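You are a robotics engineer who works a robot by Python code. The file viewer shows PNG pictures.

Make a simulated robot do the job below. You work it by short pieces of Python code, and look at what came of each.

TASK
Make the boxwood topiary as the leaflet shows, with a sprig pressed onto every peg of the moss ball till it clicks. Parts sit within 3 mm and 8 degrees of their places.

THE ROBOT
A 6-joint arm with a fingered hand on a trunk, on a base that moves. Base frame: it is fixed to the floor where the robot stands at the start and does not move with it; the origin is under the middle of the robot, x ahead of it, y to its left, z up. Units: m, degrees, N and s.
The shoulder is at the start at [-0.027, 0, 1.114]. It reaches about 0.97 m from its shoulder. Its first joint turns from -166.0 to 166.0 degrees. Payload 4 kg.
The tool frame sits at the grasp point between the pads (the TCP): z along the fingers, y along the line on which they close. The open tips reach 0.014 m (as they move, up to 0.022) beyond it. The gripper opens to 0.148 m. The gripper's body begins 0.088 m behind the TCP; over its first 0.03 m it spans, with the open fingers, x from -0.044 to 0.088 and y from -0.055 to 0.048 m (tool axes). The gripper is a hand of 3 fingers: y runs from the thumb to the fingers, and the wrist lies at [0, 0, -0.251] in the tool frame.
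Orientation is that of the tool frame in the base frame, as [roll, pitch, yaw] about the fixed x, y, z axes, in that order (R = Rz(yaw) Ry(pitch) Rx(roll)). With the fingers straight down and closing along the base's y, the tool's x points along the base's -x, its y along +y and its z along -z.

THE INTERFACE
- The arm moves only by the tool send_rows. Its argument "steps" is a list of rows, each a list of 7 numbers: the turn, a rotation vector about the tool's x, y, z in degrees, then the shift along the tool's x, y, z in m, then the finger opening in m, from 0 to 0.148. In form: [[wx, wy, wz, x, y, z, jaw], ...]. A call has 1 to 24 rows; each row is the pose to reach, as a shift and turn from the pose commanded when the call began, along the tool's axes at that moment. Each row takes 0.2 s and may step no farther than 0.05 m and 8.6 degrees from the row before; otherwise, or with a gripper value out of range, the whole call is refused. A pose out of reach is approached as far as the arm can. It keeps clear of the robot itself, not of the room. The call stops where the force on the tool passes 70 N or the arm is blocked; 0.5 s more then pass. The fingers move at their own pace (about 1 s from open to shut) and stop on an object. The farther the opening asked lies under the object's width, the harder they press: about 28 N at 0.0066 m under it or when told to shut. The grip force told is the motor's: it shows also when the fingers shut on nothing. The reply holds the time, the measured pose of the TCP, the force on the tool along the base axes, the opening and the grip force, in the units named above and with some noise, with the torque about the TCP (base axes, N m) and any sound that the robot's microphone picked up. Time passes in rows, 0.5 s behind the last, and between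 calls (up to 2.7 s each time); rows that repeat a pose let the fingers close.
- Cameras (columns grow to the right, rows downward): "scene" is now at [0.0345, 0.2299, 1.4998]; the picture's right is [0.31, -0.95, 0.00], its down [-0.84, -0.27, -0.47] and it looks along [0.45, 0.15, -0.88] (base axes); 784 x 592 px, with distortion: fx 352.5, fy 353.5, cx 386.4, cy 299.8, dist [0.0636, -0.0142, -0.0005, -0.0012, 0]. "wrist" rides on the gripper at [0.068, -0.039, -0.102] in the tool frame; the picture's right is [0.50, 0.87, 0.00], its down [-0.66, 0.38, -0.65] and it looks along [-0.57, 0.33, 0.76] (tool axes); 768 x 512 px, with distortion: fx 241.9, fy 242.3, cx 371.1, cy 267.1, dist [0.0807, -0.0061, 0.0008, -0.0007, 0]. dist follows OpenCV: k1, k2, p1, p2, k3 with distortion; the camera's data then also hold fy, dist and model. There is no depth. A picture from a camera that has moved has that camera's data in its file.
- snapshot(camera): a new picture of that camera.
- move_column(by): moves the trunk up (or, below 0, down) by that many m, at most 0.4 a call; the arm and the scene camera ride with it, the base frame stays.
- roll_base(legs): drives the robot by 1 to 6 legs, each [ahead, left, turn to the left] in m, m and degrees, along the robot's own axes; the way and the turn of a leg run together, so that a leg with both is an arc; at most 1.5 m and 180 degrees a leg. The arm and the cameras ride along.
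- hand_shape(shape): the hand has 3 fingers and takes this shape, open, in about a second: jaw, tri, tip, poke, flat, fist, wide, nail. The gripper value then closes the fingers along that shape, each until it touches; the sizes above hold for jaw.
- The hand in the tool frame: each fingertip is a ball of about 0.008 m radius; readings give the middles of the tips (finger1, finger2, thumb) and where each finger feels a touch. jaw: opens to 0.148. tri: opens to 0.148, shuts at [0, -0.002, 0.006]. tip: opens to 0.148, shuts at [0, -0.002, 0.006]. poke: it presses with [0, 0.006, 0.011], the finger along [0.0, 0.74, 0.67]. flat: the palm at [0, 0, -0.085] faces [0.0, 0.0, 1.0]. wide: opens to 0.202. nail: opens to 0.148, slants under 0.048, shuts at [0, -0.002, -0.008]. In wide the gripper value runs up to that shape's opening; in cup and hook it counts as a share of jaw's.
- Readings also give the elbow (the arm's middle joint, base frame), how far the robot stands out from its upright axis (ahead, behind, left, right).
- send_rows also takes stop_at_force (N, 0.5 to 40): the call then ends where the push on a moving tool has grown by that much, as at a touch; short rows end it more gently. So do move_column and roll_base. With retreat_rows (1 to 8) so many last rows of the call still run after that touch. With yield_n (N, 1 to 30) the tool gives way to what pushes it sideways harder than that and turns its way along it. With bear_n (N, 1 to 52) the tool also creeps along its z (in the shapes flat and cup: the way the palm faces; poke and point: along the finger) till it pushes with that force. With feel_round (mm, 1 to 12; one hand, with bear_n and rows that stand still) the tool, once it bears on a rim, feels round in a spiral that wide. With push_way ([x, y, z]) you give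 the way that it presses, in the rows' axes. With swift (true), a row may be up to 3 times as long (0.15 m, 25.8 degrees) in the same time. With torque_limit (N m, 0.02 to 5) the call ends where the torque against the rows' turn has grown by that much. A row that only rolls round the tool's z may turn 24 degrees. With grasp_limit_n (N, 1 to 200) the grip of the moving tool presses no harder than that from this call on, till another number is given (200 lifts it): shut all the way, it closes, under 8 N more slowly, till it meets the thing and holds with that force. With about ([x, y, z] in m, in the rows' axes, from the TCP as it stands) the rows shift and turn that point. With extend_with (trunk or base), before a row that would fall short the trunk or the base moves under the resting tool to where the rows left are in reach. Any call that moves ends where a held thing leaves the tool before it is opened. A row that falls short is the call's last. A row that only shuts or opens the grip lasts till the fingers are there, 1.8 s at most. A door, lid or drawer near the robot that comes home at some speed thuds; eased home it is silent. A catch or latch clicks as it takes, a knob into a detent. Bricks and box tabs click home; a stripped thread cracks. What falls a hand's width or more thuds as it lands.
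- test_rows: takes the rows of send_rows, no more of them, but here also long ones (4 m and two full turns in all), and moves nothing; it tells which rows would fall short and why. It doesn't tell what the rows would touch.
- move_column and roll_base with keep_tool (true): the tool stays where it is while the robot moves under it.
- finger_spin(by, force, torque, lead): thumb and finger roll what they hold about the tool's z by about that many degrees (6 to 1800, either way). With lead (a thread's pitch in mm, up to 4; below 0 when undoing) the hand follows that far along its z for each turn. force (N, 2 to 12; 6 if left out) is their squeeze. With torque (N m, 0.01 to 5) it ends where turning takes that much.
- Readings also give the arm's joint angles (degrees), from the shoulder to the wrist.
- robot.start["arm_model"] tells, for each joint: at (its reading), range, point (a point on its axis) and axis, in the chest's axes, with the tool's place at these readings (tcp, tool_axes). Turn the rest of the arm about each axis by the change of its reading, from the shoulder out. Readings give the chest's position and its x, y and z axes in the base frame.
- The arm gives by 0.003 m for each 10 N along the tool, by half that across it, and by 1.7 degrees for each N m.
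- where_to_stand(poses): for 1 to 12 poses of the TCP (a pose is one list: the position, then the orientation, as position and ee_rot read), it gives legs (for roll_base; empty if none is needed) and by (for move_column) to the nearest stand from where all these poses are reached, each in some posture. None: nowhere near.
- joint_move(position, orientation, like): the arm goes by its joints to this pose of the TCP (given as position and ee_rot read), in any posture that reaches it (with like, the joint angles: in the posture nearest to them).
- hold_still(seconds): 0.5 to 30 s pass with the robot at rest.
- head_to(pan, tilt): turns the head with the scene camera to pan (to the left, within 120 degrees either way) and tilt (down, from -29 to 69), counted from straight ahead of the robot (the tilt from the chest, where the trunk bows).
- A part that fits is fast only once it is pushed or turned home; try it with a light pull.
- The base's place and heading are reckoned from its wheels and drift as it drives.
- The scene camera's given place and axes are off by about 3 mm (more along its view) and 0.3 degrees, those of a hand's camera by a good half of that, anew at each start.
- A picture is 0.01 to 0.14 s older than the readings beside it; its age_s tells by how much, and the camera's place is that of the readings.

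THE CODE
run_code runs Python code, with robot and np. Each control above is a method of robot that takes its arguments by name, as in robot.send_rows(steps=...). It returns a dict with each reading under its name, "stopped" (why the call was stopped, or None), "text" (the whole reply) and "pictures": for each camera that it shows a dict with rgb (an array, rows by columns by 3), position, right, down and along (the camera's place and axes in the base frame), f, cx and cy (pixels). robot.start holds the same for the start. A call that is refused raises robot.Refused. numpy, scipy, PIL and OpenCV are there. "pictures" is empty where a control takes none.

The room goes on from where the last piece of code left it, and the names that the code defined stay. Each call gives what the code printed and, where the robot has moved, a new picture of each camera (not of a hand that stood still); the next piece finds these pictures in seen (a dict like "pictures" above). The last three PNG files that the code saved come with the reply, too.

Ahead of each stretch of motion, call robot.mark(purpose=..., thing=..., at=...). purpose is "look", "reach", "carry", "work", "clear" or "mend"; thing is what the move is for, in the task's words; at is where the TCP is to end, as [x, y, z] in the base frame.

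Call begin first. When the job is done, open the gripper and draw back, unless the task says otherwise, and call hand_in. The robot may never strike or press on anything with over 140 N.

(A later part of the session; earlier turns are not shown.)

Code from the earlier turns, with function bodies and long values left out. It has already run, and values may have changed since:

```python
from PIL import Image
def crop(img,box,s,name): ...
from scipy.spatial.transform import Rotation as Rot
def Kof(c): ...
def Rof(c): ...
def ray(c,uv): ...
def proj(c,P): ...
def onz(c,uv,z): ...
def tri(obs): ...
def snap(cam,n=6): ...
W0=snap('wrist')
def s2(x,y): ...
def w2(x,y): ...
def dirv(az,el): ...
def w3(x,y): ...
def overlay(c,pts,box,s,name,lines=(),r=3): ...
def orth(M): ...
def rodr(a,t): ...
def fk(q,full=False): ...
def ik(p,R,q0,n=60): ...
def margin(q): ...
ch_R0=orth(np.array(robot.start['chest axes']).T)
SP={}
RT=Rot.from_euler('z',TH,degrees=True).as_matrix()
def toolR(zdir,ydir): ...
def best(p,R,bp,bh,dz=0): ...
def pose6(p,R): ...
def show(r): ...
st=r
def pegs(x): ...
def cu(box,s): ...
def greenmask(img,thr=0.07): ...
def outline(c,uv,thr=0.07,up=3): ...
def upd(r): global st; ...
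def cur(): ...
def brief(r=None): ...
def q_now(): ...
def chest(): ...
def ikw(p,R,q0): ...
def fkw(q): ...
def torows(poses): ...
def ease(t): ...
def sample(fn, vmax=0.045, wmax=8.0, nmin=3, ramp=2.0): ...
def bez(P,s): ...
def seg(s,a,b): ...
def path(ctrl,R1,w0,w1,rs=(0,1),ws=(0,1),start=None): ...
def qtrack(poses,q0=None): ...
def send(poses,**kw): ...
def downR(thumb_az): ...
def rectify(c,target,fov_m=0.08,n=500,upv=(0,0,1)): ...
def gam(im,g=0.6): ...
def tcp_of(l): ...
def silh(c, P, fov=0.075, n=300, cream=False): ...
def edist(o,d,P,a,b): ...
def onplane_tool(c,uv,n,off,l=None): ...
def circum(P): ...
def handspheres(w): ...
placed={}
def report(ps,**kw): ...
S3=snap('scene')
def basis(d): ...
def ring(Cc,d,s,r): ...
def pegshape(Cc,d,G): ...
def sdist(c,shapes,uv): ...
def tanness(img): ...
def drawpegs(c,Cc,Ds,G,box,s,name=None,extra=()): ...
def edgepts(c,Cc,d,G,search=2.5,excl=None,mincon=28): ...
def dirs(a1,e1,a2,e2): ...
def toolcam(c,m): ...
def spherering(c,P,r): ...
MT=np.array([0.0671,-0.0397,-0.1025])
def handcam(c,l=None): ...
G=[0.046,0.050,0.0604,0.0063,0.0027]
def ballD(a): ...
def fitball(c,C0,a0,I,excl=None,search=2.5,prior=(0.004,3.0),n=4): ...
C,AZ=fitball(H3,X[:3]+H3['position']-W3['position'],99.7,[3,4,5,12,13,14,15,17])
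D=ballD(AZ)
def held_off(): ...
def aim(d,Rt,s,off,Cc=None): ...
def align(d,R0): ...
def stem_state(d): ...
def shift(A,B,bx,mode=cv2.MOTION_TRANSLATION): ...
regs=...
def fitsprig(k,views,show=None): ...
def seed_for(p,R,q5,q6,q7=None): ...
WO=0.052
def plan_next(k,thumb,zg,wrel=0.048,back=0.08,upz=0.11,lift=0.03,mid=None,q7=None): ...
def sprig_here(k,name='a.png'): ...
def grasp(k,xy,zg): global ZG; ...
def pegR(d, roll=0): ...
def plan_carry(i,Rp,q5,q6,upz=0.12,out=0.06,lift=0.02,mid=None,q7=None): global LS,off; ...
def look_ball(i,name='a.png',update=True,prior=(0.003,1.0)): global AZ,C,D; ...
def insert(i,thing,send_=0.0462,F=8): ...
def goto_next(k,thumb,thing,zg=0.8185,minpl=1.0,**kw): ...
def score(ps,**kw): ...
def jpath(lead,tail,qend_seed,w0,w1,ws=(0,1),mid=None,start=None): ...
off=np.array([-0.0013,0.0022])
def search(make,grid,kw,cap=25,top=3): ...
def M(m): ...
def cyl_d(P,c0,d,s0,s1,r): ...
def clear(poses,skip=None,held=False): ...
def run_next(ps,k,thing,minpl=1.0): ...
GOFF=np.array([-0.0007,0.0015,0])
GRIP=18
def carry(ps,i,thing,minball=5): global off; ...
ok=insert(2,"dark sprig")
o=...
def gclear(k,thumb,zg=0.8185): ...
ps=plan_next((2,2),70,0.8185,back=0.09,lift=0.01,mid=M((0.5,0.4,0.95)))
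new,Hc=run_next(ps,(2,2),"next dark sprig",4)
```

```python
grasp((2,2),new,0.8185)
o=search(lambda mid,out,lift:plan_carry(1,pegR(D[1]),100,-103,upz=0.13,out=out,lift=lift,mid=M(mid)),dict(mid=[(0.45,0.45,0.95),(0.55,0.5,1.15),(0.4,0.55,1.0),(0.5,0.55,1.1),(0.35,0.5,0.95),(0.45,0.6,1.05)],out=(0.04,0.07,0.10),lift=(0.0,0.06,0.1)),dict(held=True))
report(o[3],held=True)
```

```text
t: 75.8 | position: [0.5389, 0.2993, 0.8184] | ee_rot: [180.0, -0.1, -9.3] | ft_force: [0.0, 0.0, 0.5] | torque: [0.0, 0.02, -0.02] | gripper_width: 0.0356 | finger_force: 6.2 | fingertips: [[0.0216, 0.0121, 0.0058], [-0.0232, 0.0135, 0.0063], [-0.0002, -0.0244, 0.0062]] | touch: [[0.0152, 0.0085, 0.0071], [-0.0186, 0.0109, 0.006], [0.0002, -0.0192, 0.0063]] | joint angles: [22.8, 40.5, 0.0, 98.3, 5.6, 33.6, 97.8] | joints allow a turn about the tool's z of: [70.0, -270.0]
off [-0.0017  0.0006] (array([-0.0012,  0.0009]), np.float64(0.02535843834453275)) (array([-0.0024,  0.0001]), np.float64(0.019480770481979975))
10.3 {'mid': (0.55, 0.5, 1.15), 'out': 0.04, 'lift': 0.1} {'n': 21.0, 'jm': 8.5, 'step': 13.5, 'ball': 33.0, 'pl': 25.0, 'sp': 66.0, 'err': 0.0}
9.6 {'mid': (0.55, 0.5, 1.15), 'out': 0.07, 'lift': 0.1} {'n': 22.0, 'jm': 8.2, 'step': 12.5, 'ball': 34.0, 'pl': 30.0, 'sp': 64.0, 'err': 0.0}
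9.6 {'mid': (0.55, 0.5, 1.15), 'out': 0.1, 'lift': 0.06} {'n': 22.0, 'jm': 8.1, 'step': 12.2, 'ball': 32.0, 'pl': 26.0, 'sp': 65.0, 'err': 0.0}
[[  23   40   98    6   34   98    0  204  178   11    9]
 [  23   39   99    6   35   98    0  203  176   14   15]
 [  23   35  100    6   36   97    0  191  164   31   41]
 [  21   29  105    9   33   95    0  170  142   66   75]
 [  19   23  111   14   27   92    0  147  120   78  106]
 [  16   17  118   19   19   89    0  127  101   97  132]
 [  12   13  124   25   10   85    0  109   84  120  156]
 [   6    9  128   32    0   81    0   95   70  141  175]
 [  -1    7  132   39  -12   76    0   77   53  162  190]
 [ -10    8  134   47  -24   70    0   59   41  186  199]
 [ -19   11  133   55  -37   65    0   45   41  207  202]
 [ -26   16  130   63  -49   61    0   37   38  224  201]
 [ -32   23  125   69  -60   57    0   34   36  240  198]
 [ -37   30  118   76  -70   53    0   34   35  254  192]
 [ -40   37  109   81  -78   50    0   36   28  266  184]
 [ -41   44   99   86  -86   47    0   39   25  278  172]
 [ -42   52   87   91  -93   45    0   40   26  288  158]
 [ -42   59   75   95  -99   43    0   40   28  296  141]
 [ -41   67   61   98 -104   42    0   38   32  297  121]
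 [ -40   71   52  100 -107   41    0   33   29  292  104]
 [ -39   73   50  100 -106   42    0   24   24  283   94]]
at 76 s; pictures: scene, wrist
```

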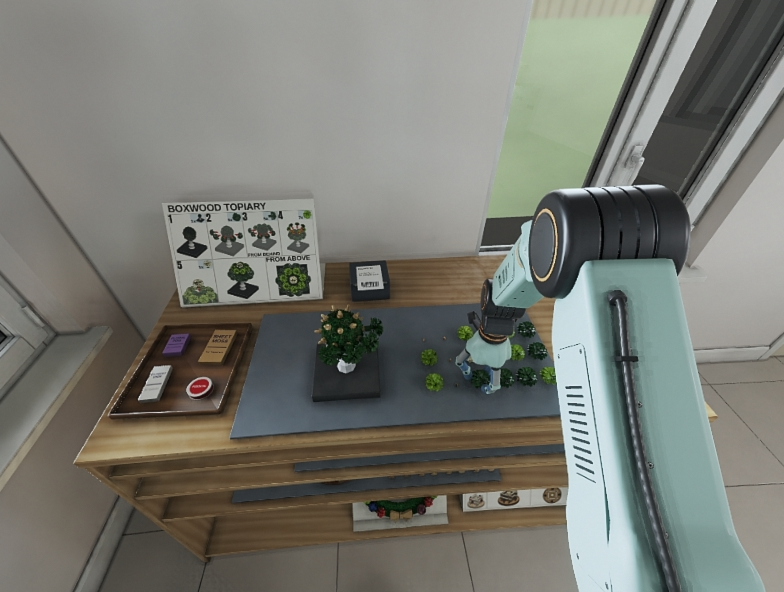

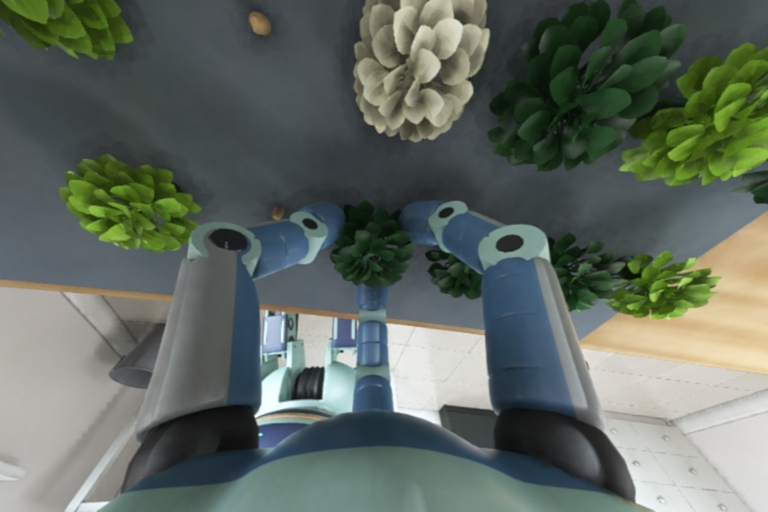

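```python
carry(o[3],1,"dark sprig");Hc=look_ball(1);print(stem_state(D[1]))
```

```text
t: 80.6 | position: [0.4614, 0.7062, 0.9466] | ee_rot: [172.0, -87.8, -36.2] | ft_force: [-0.4, 0.0, 0.1] | torque: [-0.02, -0.02, -0.04] | gripper_width: 0.0361 | finger_force: 18.2 | fingertips: [[0.02, 0.0111, 0.0045], [-0.0218, 0.0126, 0.005], [-0.0003, -0.0242, 0.0039]] | touch: [[0.0158, 0.0077, 0.0054], [-0.0182, 0.0108, 0.0053], [0.0005, -0.0194, 0.0046]] | joint angles: [-39.4, 72.7, 0.0, 50.7, 100.4, -106.3, 42.2] | joints allow a turn about the tool's z of: [130.0, -210.0]
off [-0.0017  0.0006] [-0.0016 -0.0001]
ball [  0.5413   0.6266   0.9433 101.118 ] rms 0.81 {0: 35, 1: 13, 9: 5, 10: 45, 11: 39, 12: 33, 16: 58, 17: 55}
ball [  0.5414   0.6265   0.9432 101.2399] rms 0.6 {0: 33, 1: 13, 9: 4, 10: 46, 11: 39, 12: 36, 16: 55, 17: 53}
dC [ 1.4 -0.1 -0.5] dAZ 1.42
(np.float64(83.4), array([-2.6, -3.3, -0.1]))
at 81 s; pictures: scene, wrist, a.png
```

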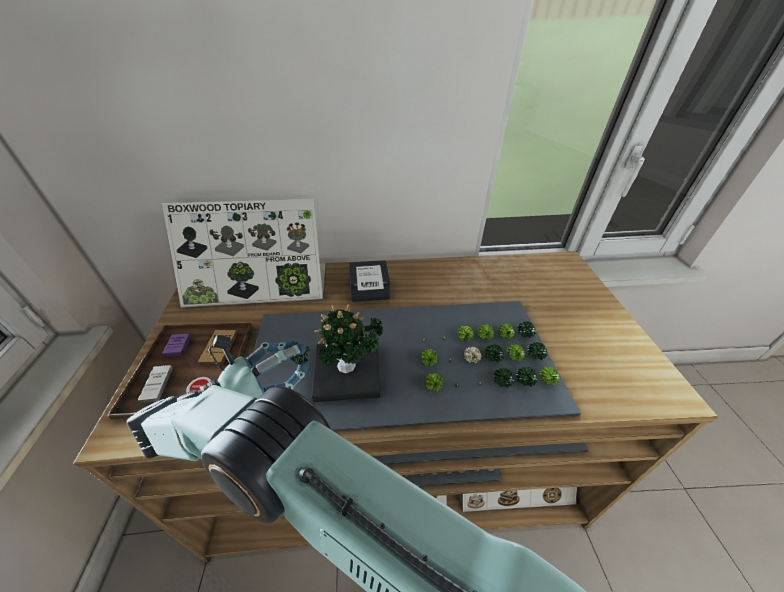

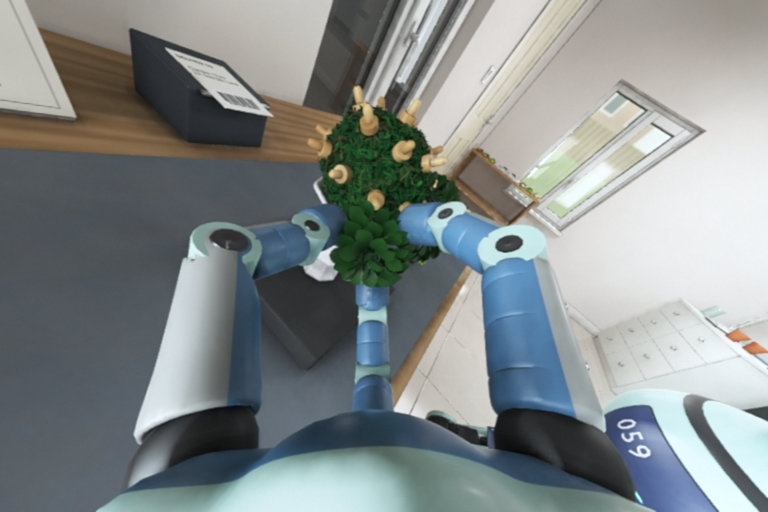

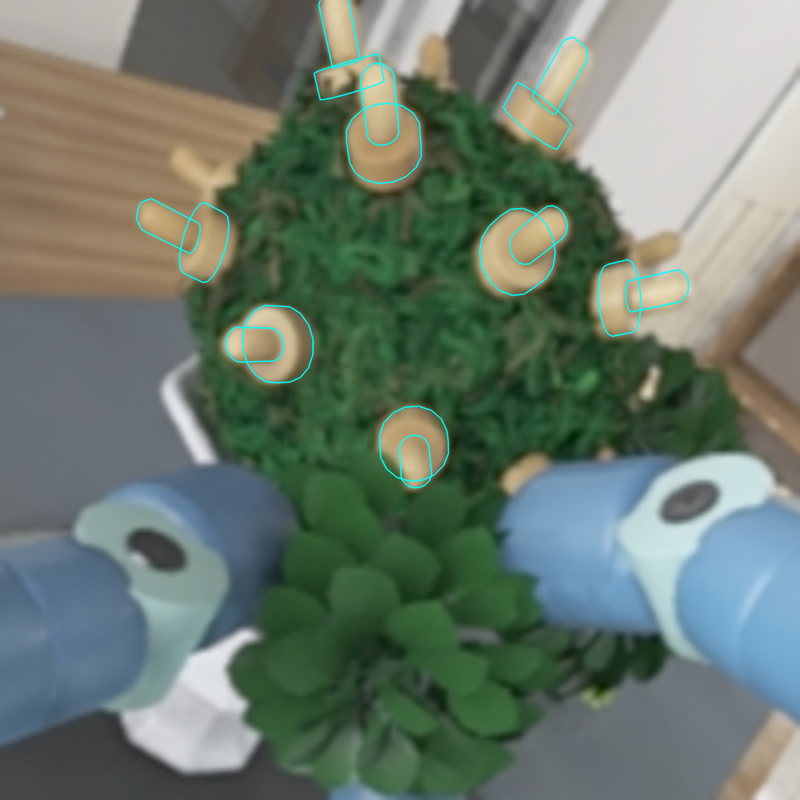

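```python
ok=insert(1,"dark sprig");print(ok)
if ok: placed[1]=C+0.073*D[1]
S_=snap('scene');print({k:shift(S3,S_,v).tolist() for k,v in regs.items()})
```

```text
t: 84.2 | position: [0.4836, 0.6792, 0.9466] | ee_rot: [177.4, -88.0, -40.4] | ft_force: [-3.8, 2.4, -4.4] | torque: [-0.01, 0.05, -0.01] | gripper_width: 0.0363 | finger_force: 18.4 | fingertips: [[0.02, 0.0111, 0.0045], [-0.0218, 0.0126, 0.005], [-0.0003, -0.0242, 0.0039]] | touch: [[0.0146, 0.0092, 0.0054], [-0.0182, 0.0103, 0.0051], [0.0001, -0.0187, 0.0047]] | joint angles: [-36.8, 68.9, 0.0, 59.1, 98.8, -102.6, 46.4] | joints allow a turn about the tool's z of: [120.0, -210.0] | heard: snap
stem (np.float64(48.7), array([-1.2,  0.9, -0. ])) tool force [-4.6  0.8 -4.3]
True
Traceback (most recent call last):
  File "code53", line 4, in <module>
    S_=snap('scene');print({k:shift(S3,S_,v).tolist() for k,v in regs.items()})
                              ~~~~~^^^^^^^^^
  File "code24", line 5, in shift
    cc,Wm=cv2.findTransformECC(a[bx[1]:bx[3],bx[0]:bx[2]],b,Wm,mode,(3,100,1e-6),None,1)
          ~~~~~~~~~~~~~~~~~~~~^^^^^^^^^^^^^^^^^^^^^^^^^^^^^^^^^^^^^^^^^^^^^^^^^^^^^^^^^^
cv2.error: OpenCV(4.12.0) /io/opencv/modules/video/src/ecc.cpp:589: error: (-7:Iterations do not converge) The algorithm stopped before its convergence. The correlation is going to be minimized. Images may be uncorrelated or non-overlapped in function 'findTransformECC'
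at 84 s; pictures: scene, wrist
```

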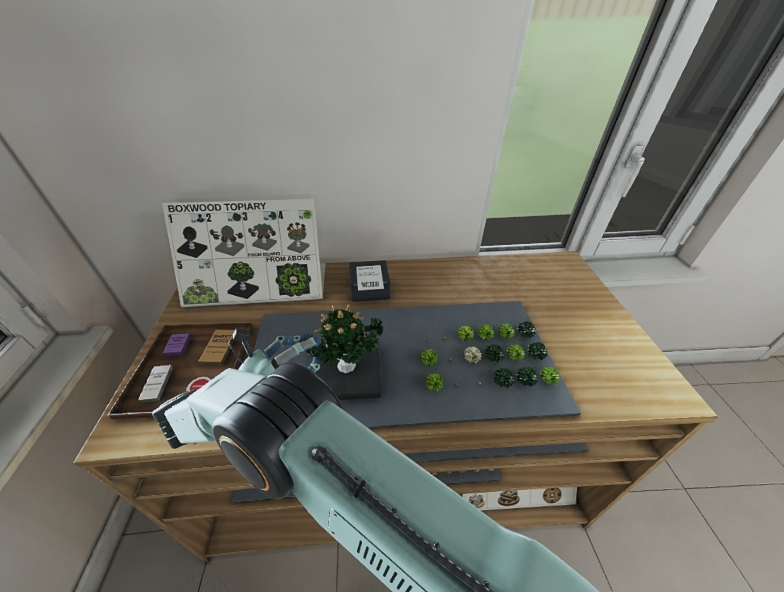

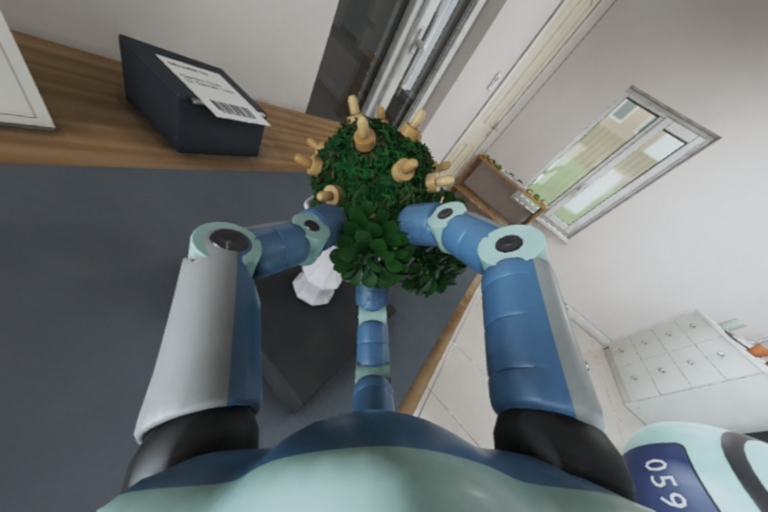

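```python
for nm,bx in dict(ball=(322,304,352,335),baseR=(368,385,388,405),edgeR=(372,360,388,398),edgeF=(345,390,376,404),leaf=(170,205,320,300),spr=(415,345,445,395)).items():
    print(nm,shift(S3,S_,bx))
Ct=RT.T@C
def wrist_ok(p,z,bp,bh,dz):
    # closed-form: arm reaches wrist centre, elbow up; returns margin of J2,J4,J6
    Rb=Rot.from_euler('z',bh,degrees=True).as_matrix();cR=Rb@ch_R0;cp=Rb@np.array([-0.056,-0.0017,1.1171])+[bp[0],bp[1],dz]
    w=cR.T@(p-0.251*z-cp)-[0.03,0,0];zl=cR.T@z
    r=np.hypot(w[0],w[1]);L=np.linalg.norm(w);l1=np.hypot(0.038,0.3744);l2=np.hypot(0.038,0.3456)
    if L>l1+l2-0.004: return -99
    b=np.arccos(np.clip((L*L-l1*l1-l2*l2)/(2*l1*l2),-1,1));o1=np.arctan2(0.038,0.3744);o2=np.arctan2(0.038,0.3456)
    q4=b+o1+o2;th=np.arctan2(r,w[2]);q2=th-np.arctan2(l2*np.sin(b),l1+l2*np.cos(b))-o1
    fa=q2+q4;f=np.array([np.sin(fa)*w[0]/r,np.sin(fa)*w[1]/r,np.cos(fa)])
    q6=np.degrees(np.arccos(f@zl))
    return min(115-q6,147-np.degrees(q4),118-np.degrees(q2))
print(wrist_ok(Ct+0.11*dirv(126,2),-dirv(126,2),(0.087,0.275),15,0))
for bu in(0.2,0.26,0.31):
  for az,el in[(306,2),(342,2),(18,2),(54,2),(90,2),(334.3,46),(25.9,46),(77.3,46)]:
    d=dirv(az,el);res_=None
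    for tilt in range(0,70,5):
        for ph in(0,-30,30,-60,60,-90,90):
            up=np.cross(d,np.cross([0,0,1.],d));up/=np.linalg.norm(up);sd=np.cross(up,d)
            z=-(np.cos(np.radians(tilt))*d+np.sin(np.radians(tilt))*(np.cos(np.radians(ph))*up+np.sin(np.radians(ph))*sd))
            for bv in np.arange(-0.1,0.85,0.05):
                for dz in(0,0.05):
                    m=min(wrist_ok(Ct+s*d-0.006*z,z,(bu,bv),0,dz) for s in(0.07,0.095))
                    if m>2 and(res_ is None or m>res_[0]): res_=(round(m),tilt,ph,round(bv,2),dz)
        if res_: break
    print(bu,az,el,res_)
```

```text
ball [ 0.18 -0.13]
baseR [-1.01  0.41]
edgeR [-0.6   0.06]
edgeF [-0.05  0.13]
leaf [ 0.15 -0.05]
spr [ 0.03 -0.06]
9.60589972116422
0.2 306 2 (5, 0, 90, np.float64(0.1), 0)
0.2 342 2 (9, 40, -60, np.float64(0.2), 0)
0.2 18 2 (8, 40, 60, np.float64(0.8), 0)
0.2 54 2 (4, 5, 60, np.float64(0.8), 0.05)
0.2 90 2 (24, 0, 0, np.float64(0.8), 0)
0.2 334.3 46 (6, 0, 90, np.float64(0.35), 0.05)
0.2 25.9 46 (6, 0, 90, np.float64(0.7), 0.05)
0.2 77.3 46 (49, 0, 90, np.float64(0.8), 0)
0.26 306 2 (18, 0, 0, np.float64(-0.05), 0)
0.26 342 2 (7, 30, -60, np.float64(0.15), 0.05)
0.26 18 2 (5, 30, 60, np.float64(0.8), 0.05)
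0.26 54 2 (5, 0, 0, np.float64(0.8), 0.05)
0.26 90 2 (25, 0, 0, np.float64(0.8), 0.05)
0.26 334.3 46 (19, 0, 90, np.float64(0.3), 0.05)
0.26 25.9 46 (19, 0, 90, np.float64(0.8), 0.05)
0.26 77.3 46 (40, 0, 0, np.float64(0.55), 0.05)
0.31 306 2 (24, 0, 0, np.float64(-0.1), 0)
0.31 342 2 (2, 20, -60, np.float64(0.15), 0.05)
0.31 18 2 (8, 25, 30, np.float64(0.8), 0.05)
0.31 54 2 (10, 0, 0, np.float64(0.8), 0.05)
0.31 90 2 (26, 0, 90, np.float64(0.8), 0.05)
0.31 334.3 46 (27, 0, 0, np.float64(0.2), 0.05)
0.31 25.9 46 (27, 0, 90, np.float64(0.8), 0.05)
0.31 77.3 46 (38, 0, 0, np.float64(0.5), 0.05)
at 84 s; pictures: none, as the robot has not moved
```

```python
A_=np.hstack([gam(c['rgb'],0.5)[345:410,340:395] for c in(S3,S_)])
im=np.array(Image.fromarray(A_).resize((1320,780),Image.BICUBIC))
for x in range(0,1320,60): im[::6,x]=(255,0,0)
for y in range(0,780,60): im[y,::6]=(255,0,0)
Image.fromarray(im).save('a.png')
Wn=handcam(snap('wrist',4))
crop(gam(Wn['rgb'],0.5),(240,230,420,430),5,'b.png')
C_,A_=fitball(Wn,C,AZ,[0,9,10,11,12,17],prior=(0.003,2));print(C_-C,A_)
```

```text
ball [  0.5406   0.6259   0.9431 101.3515] rms 0.66 {0: 43, 9: 7, 10: 50, 11: 49, 12: 34, 17: 57}
[-0.0008 -0.0007 -0.0002] 101.35146292711198
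at 84 s; pictures: a.png, b.png
```

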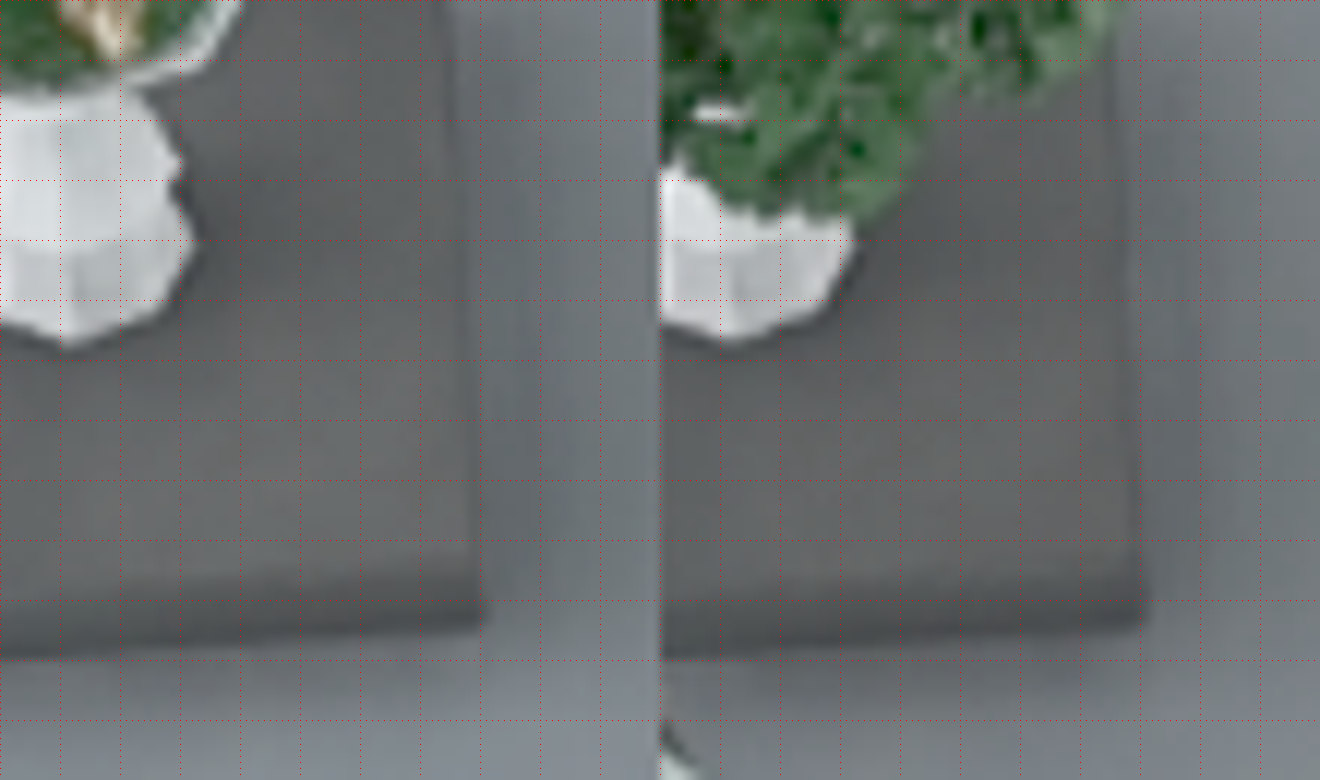

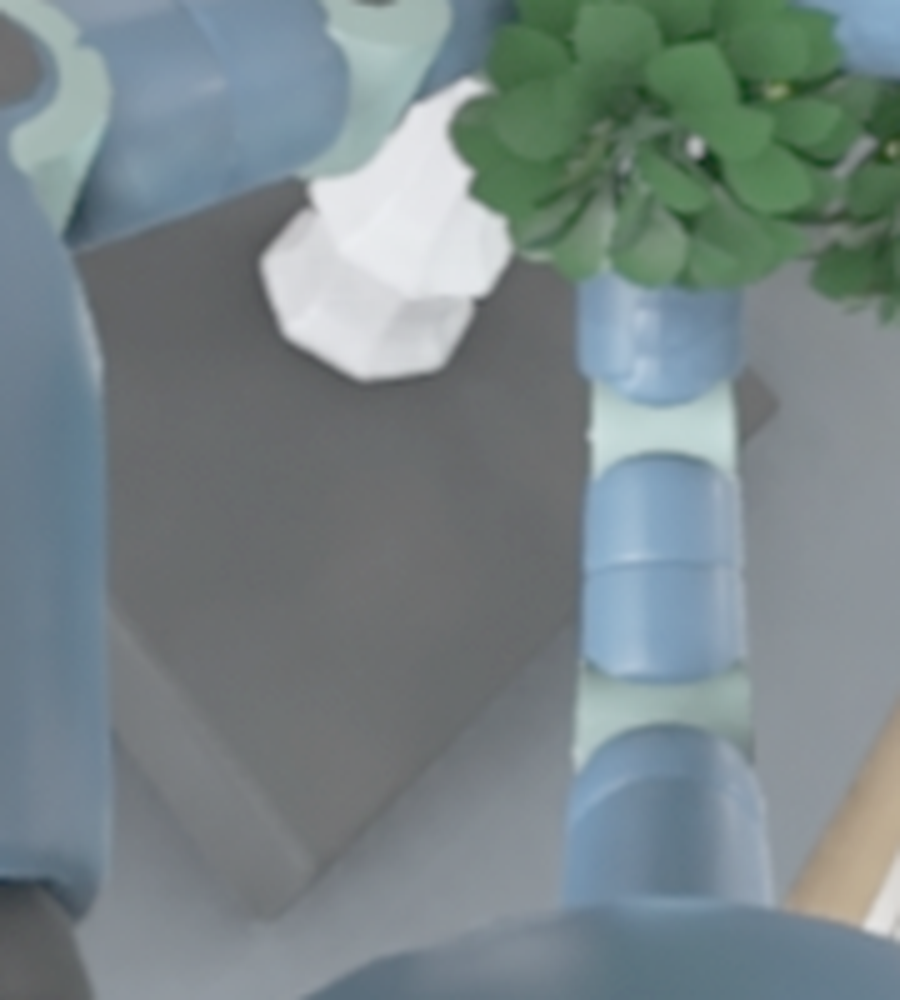

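```python
def pin_tool(uv):
    t=toolcam(W0,MT);d=ray(t,uv);return (MT+d*(0.0095-MT[0])/d[0])[1:]
FG={}
for w,(a,b_),tip in[(0.148,((183,168),(167,233.5)),0.0816),(0.0694,((275,209),(183,234)),0.0434),(0.051,((292,216),(205,236)),0.034),(0.0345,((311,224),(231,240)),0.0238)]:
    FG[w]=(tip,pin_tool(a),pin_tool(b_));print(w,FG[w])
ws_=sorted(FG)
def fingerpts(rt,az):
    tips=[FG[w][0] for w in ws_]
    g=lambda j,k:np.interp(rt,tips,[FG[w][j][k] for w in ws_])
    e=np.array([np.cos(np.radians(az)),np.sin(np.radians(az)),0]);t=np.array([-e[1],e[0],0]);Z=np.array([0,0,1.])
    tip=e*rt+0.006*Z;dp=-e*g(1,0)+g(1,1)*Z;kn=-e*g(2,0)+g(2,1)*Z
    L=[np.r_[tip,0.0075]]
    for s in np.linspace(0.25,1,4):
        for sg in(-1,1): L.append(np.r_[tip+(dp-tip)*s+sg*0.002*t,0.008])
    for s in np.linspace(0.2,1,5):
        for sg in(-1,1): L.append(np.r_[dp+(kn-dp)*s+sg*0.002*t,0.009])
    return np.array(L)
def hand2(rt): return np.vstack([fingerpts(rt,a) for a in(30,150,270)])
def fine_clear(p,R,rt,skip=None,pl=None,rc=None):
    H=hand2(rt);P=H[:,:3]@R.T+p;r=H[:,3];pl=placed if pl is None else pl
    pegs_=min(min((cyl_d(P,C,D[j],0.04,0.05,0.0063)-r).min(),(cyl_d(P,C,D[j],0.05,0.0604 if j not in pl else 0.063,0.0027 if j not in pl else 0.0057)-r).min()) for j in range(18) if j!=skip)
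    cr=min([(cyl_d(P,C,D[j],0.062,0.085,0.0197 if j<10 else 0.018)-r).min() for j in pl if j!=skip]+[1])
    return round(pegs_*1000,1),round(cr*1000,1)
AZ=100.0;D=ballD(AZ);C=np.array([0.5405,0.626,0.9433])
for el in(16,20,24):
    rt=0.053*np.cos(np.radians(el));p=C+[0,0,0.053*np.sin(np.radians(el))+0.006]
    print(el,[(t,tuple(map(float,fine_clear(p,downR(t),rt))),float(fine_clear(p,downR(t),rt+0.005)[1])) for t in range(180,300,8)])
```

```text
0.148 (0.0816, array([-0.0786, -0.0168]), array([-0.0671, -0.0473]))
0.0694 (0.0434, array([-0.0493, -0.016 ]), array([-0.0645, -0.0455]))
0.051 (0.034, array([-0.0428, -0.0154]), array([-0.0605, -0.0433]))
0.0345 (0.0238, array([-0.0351, -0.0149]), array([-0.0548, -0.041 ]))
16 [(180, (-0.2, 3.4), -0.5), (188, (-0.8, 1.6), -3.0), (196, (-0.9, 0.9), -3.5), (204, (-0.2, 1.2), -3.3), (212, (-0.8, 2.6), -1.7), (220, (-0.9, 2.3), -2.2), (228, (-0.2, 1.1), -3.4), (236, (-0.8, 0.9), -3.5), (244, (-0.9, 0.9), -3.5), (252, (-0.2, 1.2), -3.3), (260, (-0.8, 1.6), -3.0), (268, (-0.9, 0.9), -3.5), (276, (-0.2, 1.1), -3.4), (284, (-0.8, 0.9), -3.5), (292, (-0.9, 1.8), -2.8)]
20 [(180, (2.5, 5.2), 1.8), (188, (2.6, 3.0), -1.4), (196, (2.5, 2.4), -2.2), (204, (3.1, 2.6), -1.9), (212, (2.5, 4.3), 0.5), (220, (2.5, 3.9), -0.1), (228, (2.5, 2.5), -2.1), (236, (2.6, 2.4), -2.2), (244, (2.5, 2.4), -2.2), (252, (2.6, 2.6), -1.9), (260, (2.6, 3.0), -1.4), (268, (2.5, 2.4), -2.2), (276, (2.9, 2.5), -2.1), (284, (2.5, 2.4), -2.2), (292, (2.5, 3.2), -1.0)]
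24 [(180, (0.9, 7.6), 4.1), (188, (1.9, 5.3), 1.2), (196, (1.0, 4.6), 0.3), (204, (1.7, 4.9), 0.7), (212, (0.9, 6.7), 2.9), (220, (1.4, 6.2), 2.3), (228, (0.9, 4.7), 0.5), (236, (1.1, 4.6), 0.4), (244, (0.9, 4.6), 0.3), (252, (1.0, 4.9), 0.7), (260, (1.1, 5.3), 1.2), (268, (0.9, 4.6), 0.3), (276, (1.3, 4.7), 0.5), (284, (0.9, 4.6), 0.4), (292, (1.5, 5.5), 1.5)]
at 84 s; pictures: none, as the robot has not moved
```

```python
Z=np.array([0,0,1.]);Rb=downR(60)
for dz,rt in[(0.06,0.06),(0.045,0.06),(0.035,0.059),(0.03,0.057),(0.025,0.055),(0.025,0.05)]:
    print(dz,rt,fine_clear(C+[0,0,dz],Rb,rt))
def plan_ball(back,lift,mid,zt=0.085):
    p0,R0=cur();tg=C+zt*Z
    fn=jpath([(p0-0.035*R0[:,2],R0),(p0-back*R0[:,2]+lift*Z,R0)],[(tg+0.045*Z,Rb),(tg+0.02*Z,Rb),(tg,Rb)],seed_for(tg,Rb,0,70),0.048,0.104,ws=(0.3,0.9),mid=M(mid))
    return [(p0,R0,0.048)]+sample(fn,vmax=0.04)
o=search(plan_ball,dict(back=(0.06,0.08),lift=(0.02,0.06),mid=[None,(0.56,0.62,1.1),(0.55,0.65,1.05)]),{},cap=20)
report(o[3])
```

```text
0.06 0.06 (np.float64(12.8), np.float64(27.7))
0.045 0.06 (np.float64(8.9), np.float64(13.9))
0.035 0.059 (np.float64(8.4), np.float64(5.7))
0.03 0.057 (np.float64(7.3), np.float64(2.9))
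0.025 0.055 (np.float64(5.1), np.float64(2.1))
0.025 0.05 (np.float64(2.6), np.float64(5.4))
4.6 {'back': 0.06, 'lift': 0.02, 'mid': (0.56, 0.62, 1.1)} {'n': 22.0, 'jm': 11.8, 'step': 13.6, 'ball': 31.0, 'pl': 9.0, 'sp': 234.0, 'err': 0.0}
4.6 {'back': 0.06, 'lift': 0.02, 'mid': (0.55, 0.65, 1.05)} {'n': 22.0, 'jm': 11.7, 'step': 13.7, 'ball': 23.0, 'pl': 11.0, 'sp': 234.0, 'err': 0.0}
4.6 {'back': 0.06, 'lift': 0.06, 'mid': (0.56, 0.62, 1.1)} {'n': 22.0, 'jm': 11.7, 'step': 13.5, 'ball': 31.0, 'pl': 9.0, 'sp': 234.0, 'err': 0.0}
[[ -37   69   59   99 -103   46    0   11    3  249   91]
 [ -38   69   59   99 -103   46    0   22    3  259   94]
 [ -40   65   66   97 -100   47    0   31    4  271  103]
 [ -41   59   77   94  -95   50    0   35    9  279  115]
 [ -41   53   86   90  -88   54    0   38   11  284  127]
 [ -41   47   95   86  -81   57    0   40   13  288  137]
 [ -40   41  102   82  -74   61    0   42   14  291  148]
 [ -39   36  108   78  -66   65    0   44   16  293  157]
 [ -37   31  112   74  -58   70    0   46   19  296  167]
 [ -34   26  115   69  -49   74    0   48   23  298  177]
 [ -30   22  118   64  -40   79    0   48   27  301  188]
 [ -26   18  119   58  -30   85    0   46   32  303  199]
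 [ -22   16  118   52  -19   91    0   44   38  305  209]
 [ -17   14  116   45   -6   98    0   41   44  302  217]
 [ -13   14  111   38    7  105    0   38   52  298  225]
 [  -9   16  104   30   21  113    0   36   57  293  233]
 [  -7   19   96   23   34  120    0   35   61  285  239]
 [  -7   23   86   16   46  127    0   35   66  276  244]
 [  -7   27   77    9   57  133    0   38   69  266  247]
 [  -8   33   68    3   67  139    0   41   69  256  245]
 [  -8   36   62    0   72  143    0   40   63  245  238]
 [  -8   38   62   -1   72  144    0   31   51  234  226]]
at 84 s; pictures: none, as the robot has not moved
```

```python
ps=plan_ball(0.07,0.02,(0.55,0.65,1.07));print(score(ps))
t_=robot.test_rows(steps=torows(ps))['text'];assert t_.startswith('every'),t_
robot.mark(purpose="reach",thing="moss ball, to turn the topiary's back to the front",at=[float(v) for v in C+0.025*Z])
send(ps);brief()
def look_free(name='a.png',prior=(0.003,1.5),update=True,search=3.5,s=4):
    global C,AZ,D
    Hc=handcam(snap('wrist',4));v=Hc['position']-C;v/=np.linalg.norm(v)
    I=[j for j in range(18) if j not in placed and D[j]@v>0.05]
    C1,A1=fitball(Hc,C,AZ,I,None,search=search,prior=prior,n=2);C1,A1=fitball(Hc,C1,A1,I,None,prior=prior,n=2)
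    print('dC',((C1-C)*1000).round(1),'dAZ',round(A1-AZ,2))
    uv=proj(Hc,C1);box=(int(uv[0]-125),int(uv[1]-115),int(uv[0]+125),int(uv[1]+115))
    drawpegs(Hc,C1,[ballD(A1)[j] for j in I],G,box,s,name)
    if update: C,AZ=C1,A1;D=ballD(AZ)
    return Hc
Hc=look_free()
```

```text
{'n': 22, 'jm': np.float64(11.7), 'step': np.float64(13.8), 'ball': 28, 'pl': 13, 'sp': 234, 'err': np.float64(0.0)}
t: 90.5 | position: [0.5436, 0.6257, 1.0288] | ee_rot: [-180.0, 0.1, -19.0] | ft_force: [0.0, 0.0, 0.4] | torque: [-0.01, 0.03, 0.01] | gripper_width: 0.1009 | finger_force: 0.0 | fingertips: [[0.0521, 0.03, 0.0059], [-0.0524, 0.0297, 0.0068], [0.0004, -0.0602, 0.0056]] | joint angles: [-8.2, 38.0, 0.0, 61.1, -1.2, 72.9, 143.3] | joints allow a turn about the tool's z of: [30.0, -310.0]
ball [  0.5423   0.6262   0.9436 100.1032] rms 0.69 {6: 51, 7: 62, 8: 61, 9: 47, 10: 46, 11: 40, 12: 44, 13: 44, 14: 48, 15: 41, 16: 42, 17: 38}
ball [  0.5423   0.6262   0.9435 100.1305] rms 0.52 {6: 52, 7: 62, 8: 60, 9: 45, 10: 46, 11: 39, 12: 43, 13: 43, 14: 49, 15: 42, 16: 42, 17: 38}
dC [1.8 0.2 0.2] dAZ 0.13
at 90 s; pictures: scene, wrist, a.png
```

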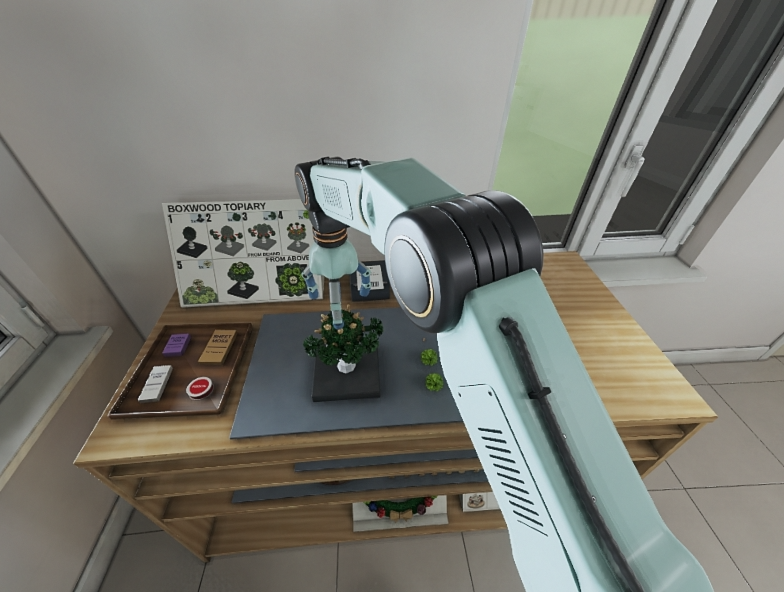

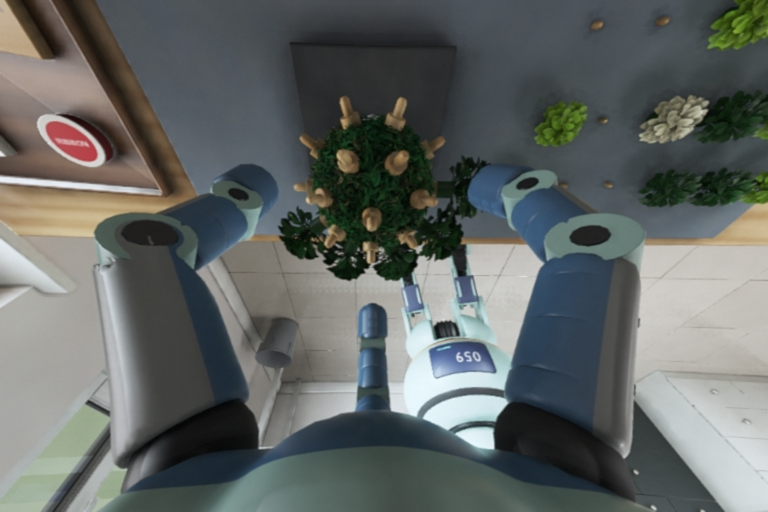

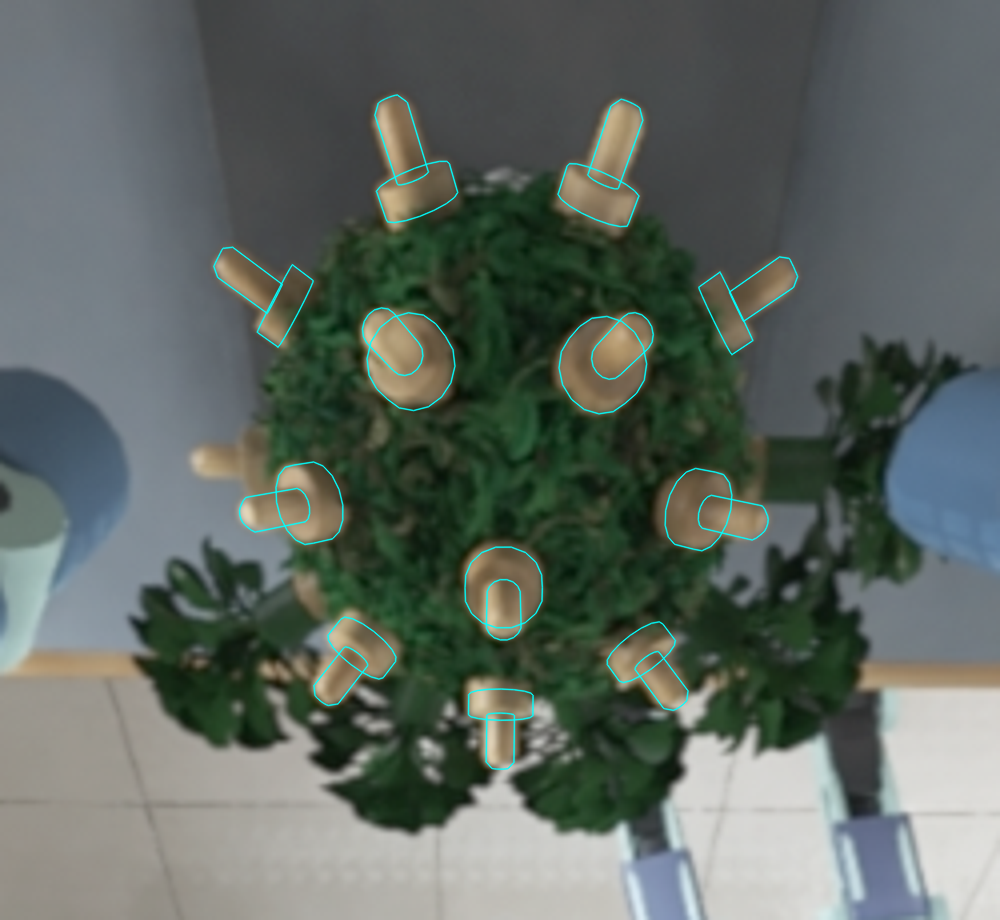

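```python
p0,R0=cur();Rb=downR(60+AZ-100.7);cen=C-Rb@np.array([-0.0004,0.0006,0])
ps=[(cen+dz*Z,Rb,w) for dz,w in[(0.072,0.104),(0.057,0.104),(0.044,0.102),(0.035,0.099),(0.029,0.095),(0.0245,0.092)]]
send(ps,stop_at_force=6);brief()
if st['stopped'] is None:
    r=upd(robot.send_rows(steps=[[0,0,0,0,0,0,0.06]]*2,grasp_limit_n=28));brief()
    print(circum(st['fingertips']),st.get('touch'));p0,R0=cur();print([ (np.linalg.norm(p0+R0@np.array(t)-C).round(4),(p0+R0@np.array(t)-C).round(4)) for t in st['touch']])
Sb=snap('scene');Wbg=snap('wrist',3)
crop(gam(Wbg['rgb']),(180,90,570,350),3,'a.png')
```

```text
t: 93.3 | position: [0.5426, 0.6254, 0.9678] | ee_rot: [-180.0, 0.0, -19.9] | ft_force: [0.0, -1.0, 0.0] | torque: [0.0, -0.03, 0.01] | gripper_width: 0.0923 | finger_force: 0.1 | fingertips: [[0.0454, 0.0267, 0.0053], [-0.0465, 0.0261, 0.0058], [-0.0001, -0.0544, 0.0052]] | joint angles: [-8.2, 40.9, 0.0, 66.0, -1.3, 65.0, 144.3] | joints allow a turn about the tool's z of: [20.0, -310.0]
t: 94.4 | position: [0.5428, 0.6267, 0.969] | ee_rot: [-179.9, 0.0, -19.9] | ft_force: [-0.8, 0.7, 0.8] | mean force: [-0.36, -0.19, 0.67] | torque: [0.0, 0.07, 0.01] | gripper_width: 0.0772 | finger_force: 27.4 | fingertips: [[0.0406, 0.0228, 0.0062], [-0.0421, 0.0244, 0.0052], [-0.0007, -0.0461, 0.005]] | touch: [[0.0355, 0.0215, 0.0083], [-0.0378, 0.0223, 0.0071], [0.0004, -0.0413, 0.0061]] | joint angles: [-8.2, 40.8, 0.0, 66.0, -1.2, 65.1, 144.2] | joints allow a turn about the tool's z of: [20.0, -310.0]
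(array([-0.0012,  0.001 ]), np.float64(0.04712235956821091)) [[0.0355, 0.0215, 0.0083], [-0.0378, 0.0223, 0.0071], [0.0004, -0.0413, 0.0061]]
[(np.float64(0.0448), array([ 0.0266, -0.0317,  0.0171])), (np.float64(0.047), array([-0.0426, -0.0075,  0.0183])), (np.float64(0.0463), array([0.0149, 0.0393, 0.0194]))]
at 94 s; pictures: scene, wrist, a.png
```

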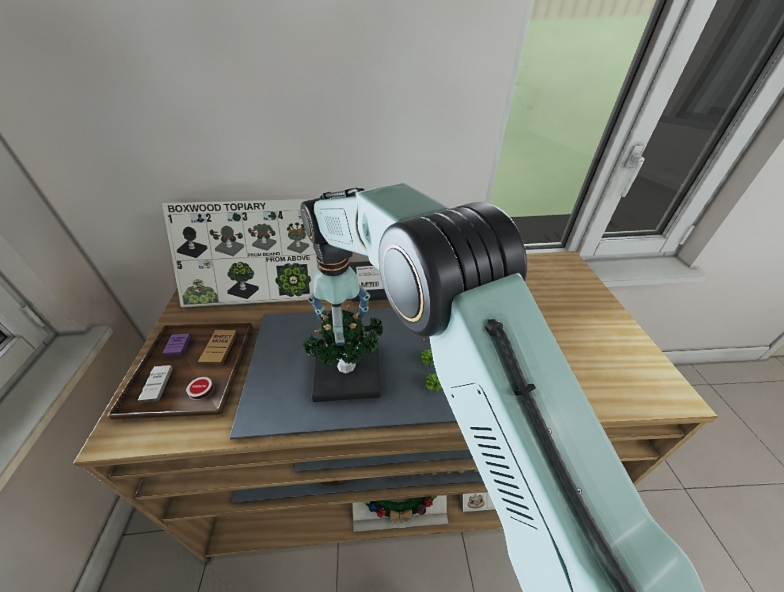

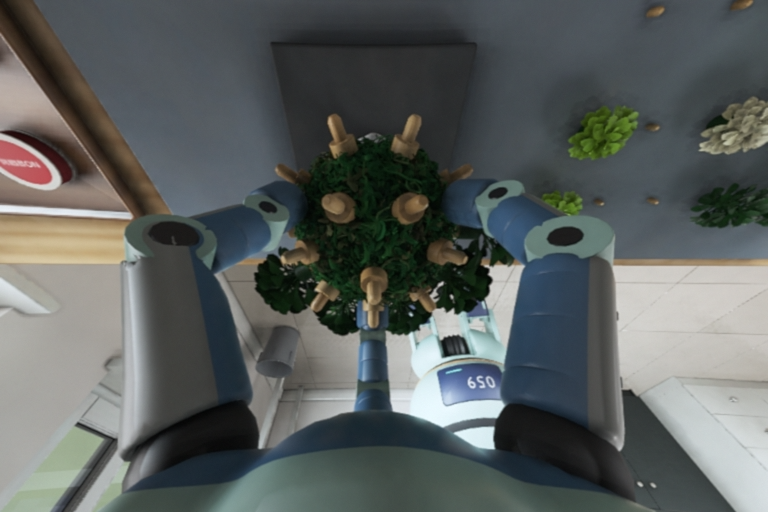

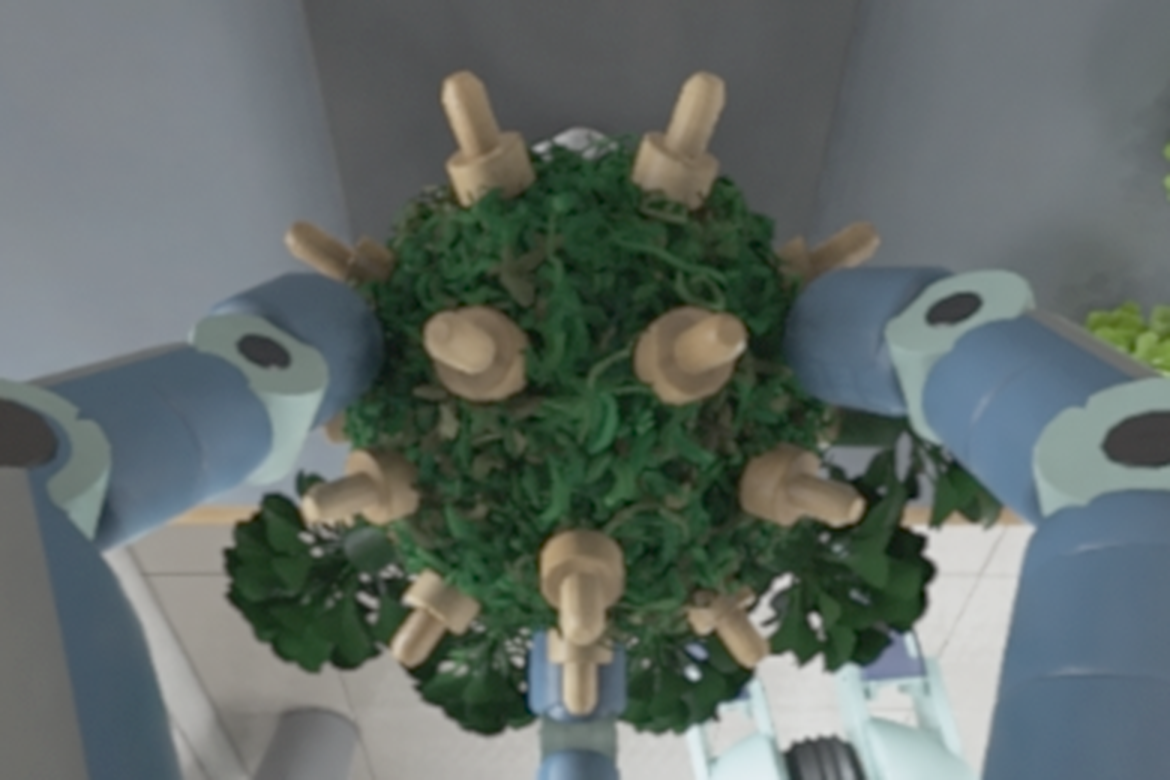

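```python
def turn_poses(angs,w=0.06,dz=0.0):
    p0,R0=cur();piv=p0+R0@np.array([-0.0008,0.0008,0]);out=[]
    for a in angs:
        Rz=Rot.from_euler('z',a,degrees=True).as_matrix();out.append((piv+Rz@(p0-piv)+dz*Z,Rz@R0,w))
    return out
robot.mark(purpose="work",thing="topiary, turned so that its back faces the robot",at=[float(v) for v in cur()[0]])
send(turn_poses([1.5,3,4.5,6,8,10,12,14]),torque_limit=2.0);brief()
Sc=snap('scene');Wc=snap('wrist',3)
crop(gam(Wc['rgb']),(180,20,570,350),3,'a.png')
Image.fromarray(np.hstack([gam(c['rgb'],0.6)[310:415,295:400] for c in(Sb,Sc)])).resize((1260,630),Image.BICUBIC).save('b.png')
```

```text
t: 97.3 | position: [0.5411, 0.6263, 0.9734] | ee_rot: [180.0, 0.2, -8.5] | ft_force: [-2.3, -0.4, 11.4] | torque: [-0.19, 0.16, -1.24] | gripper_width: 0.0736 | finger_force: 14.4 | fingertips: [[0.0379, 0.0225, 0.0058], [-0.0375, 0.0251, 0.0045], [-0.0005, -0.0434, 0.0054]] | touch: [[0.0329, 0.0209, 0.0076], [-0.0352, 0.022, 0.0064], [-0.0003, -0.0398, 0.0068]] | joint angles: [-8.2, 40.9, 0.0, 65.3, -1.1, 66.0, 132.8] | joints allow a turn about the tool's z of: [40.0, -300.0]
at 97 s; pictures: scene, wrist, a.png, b.png
```

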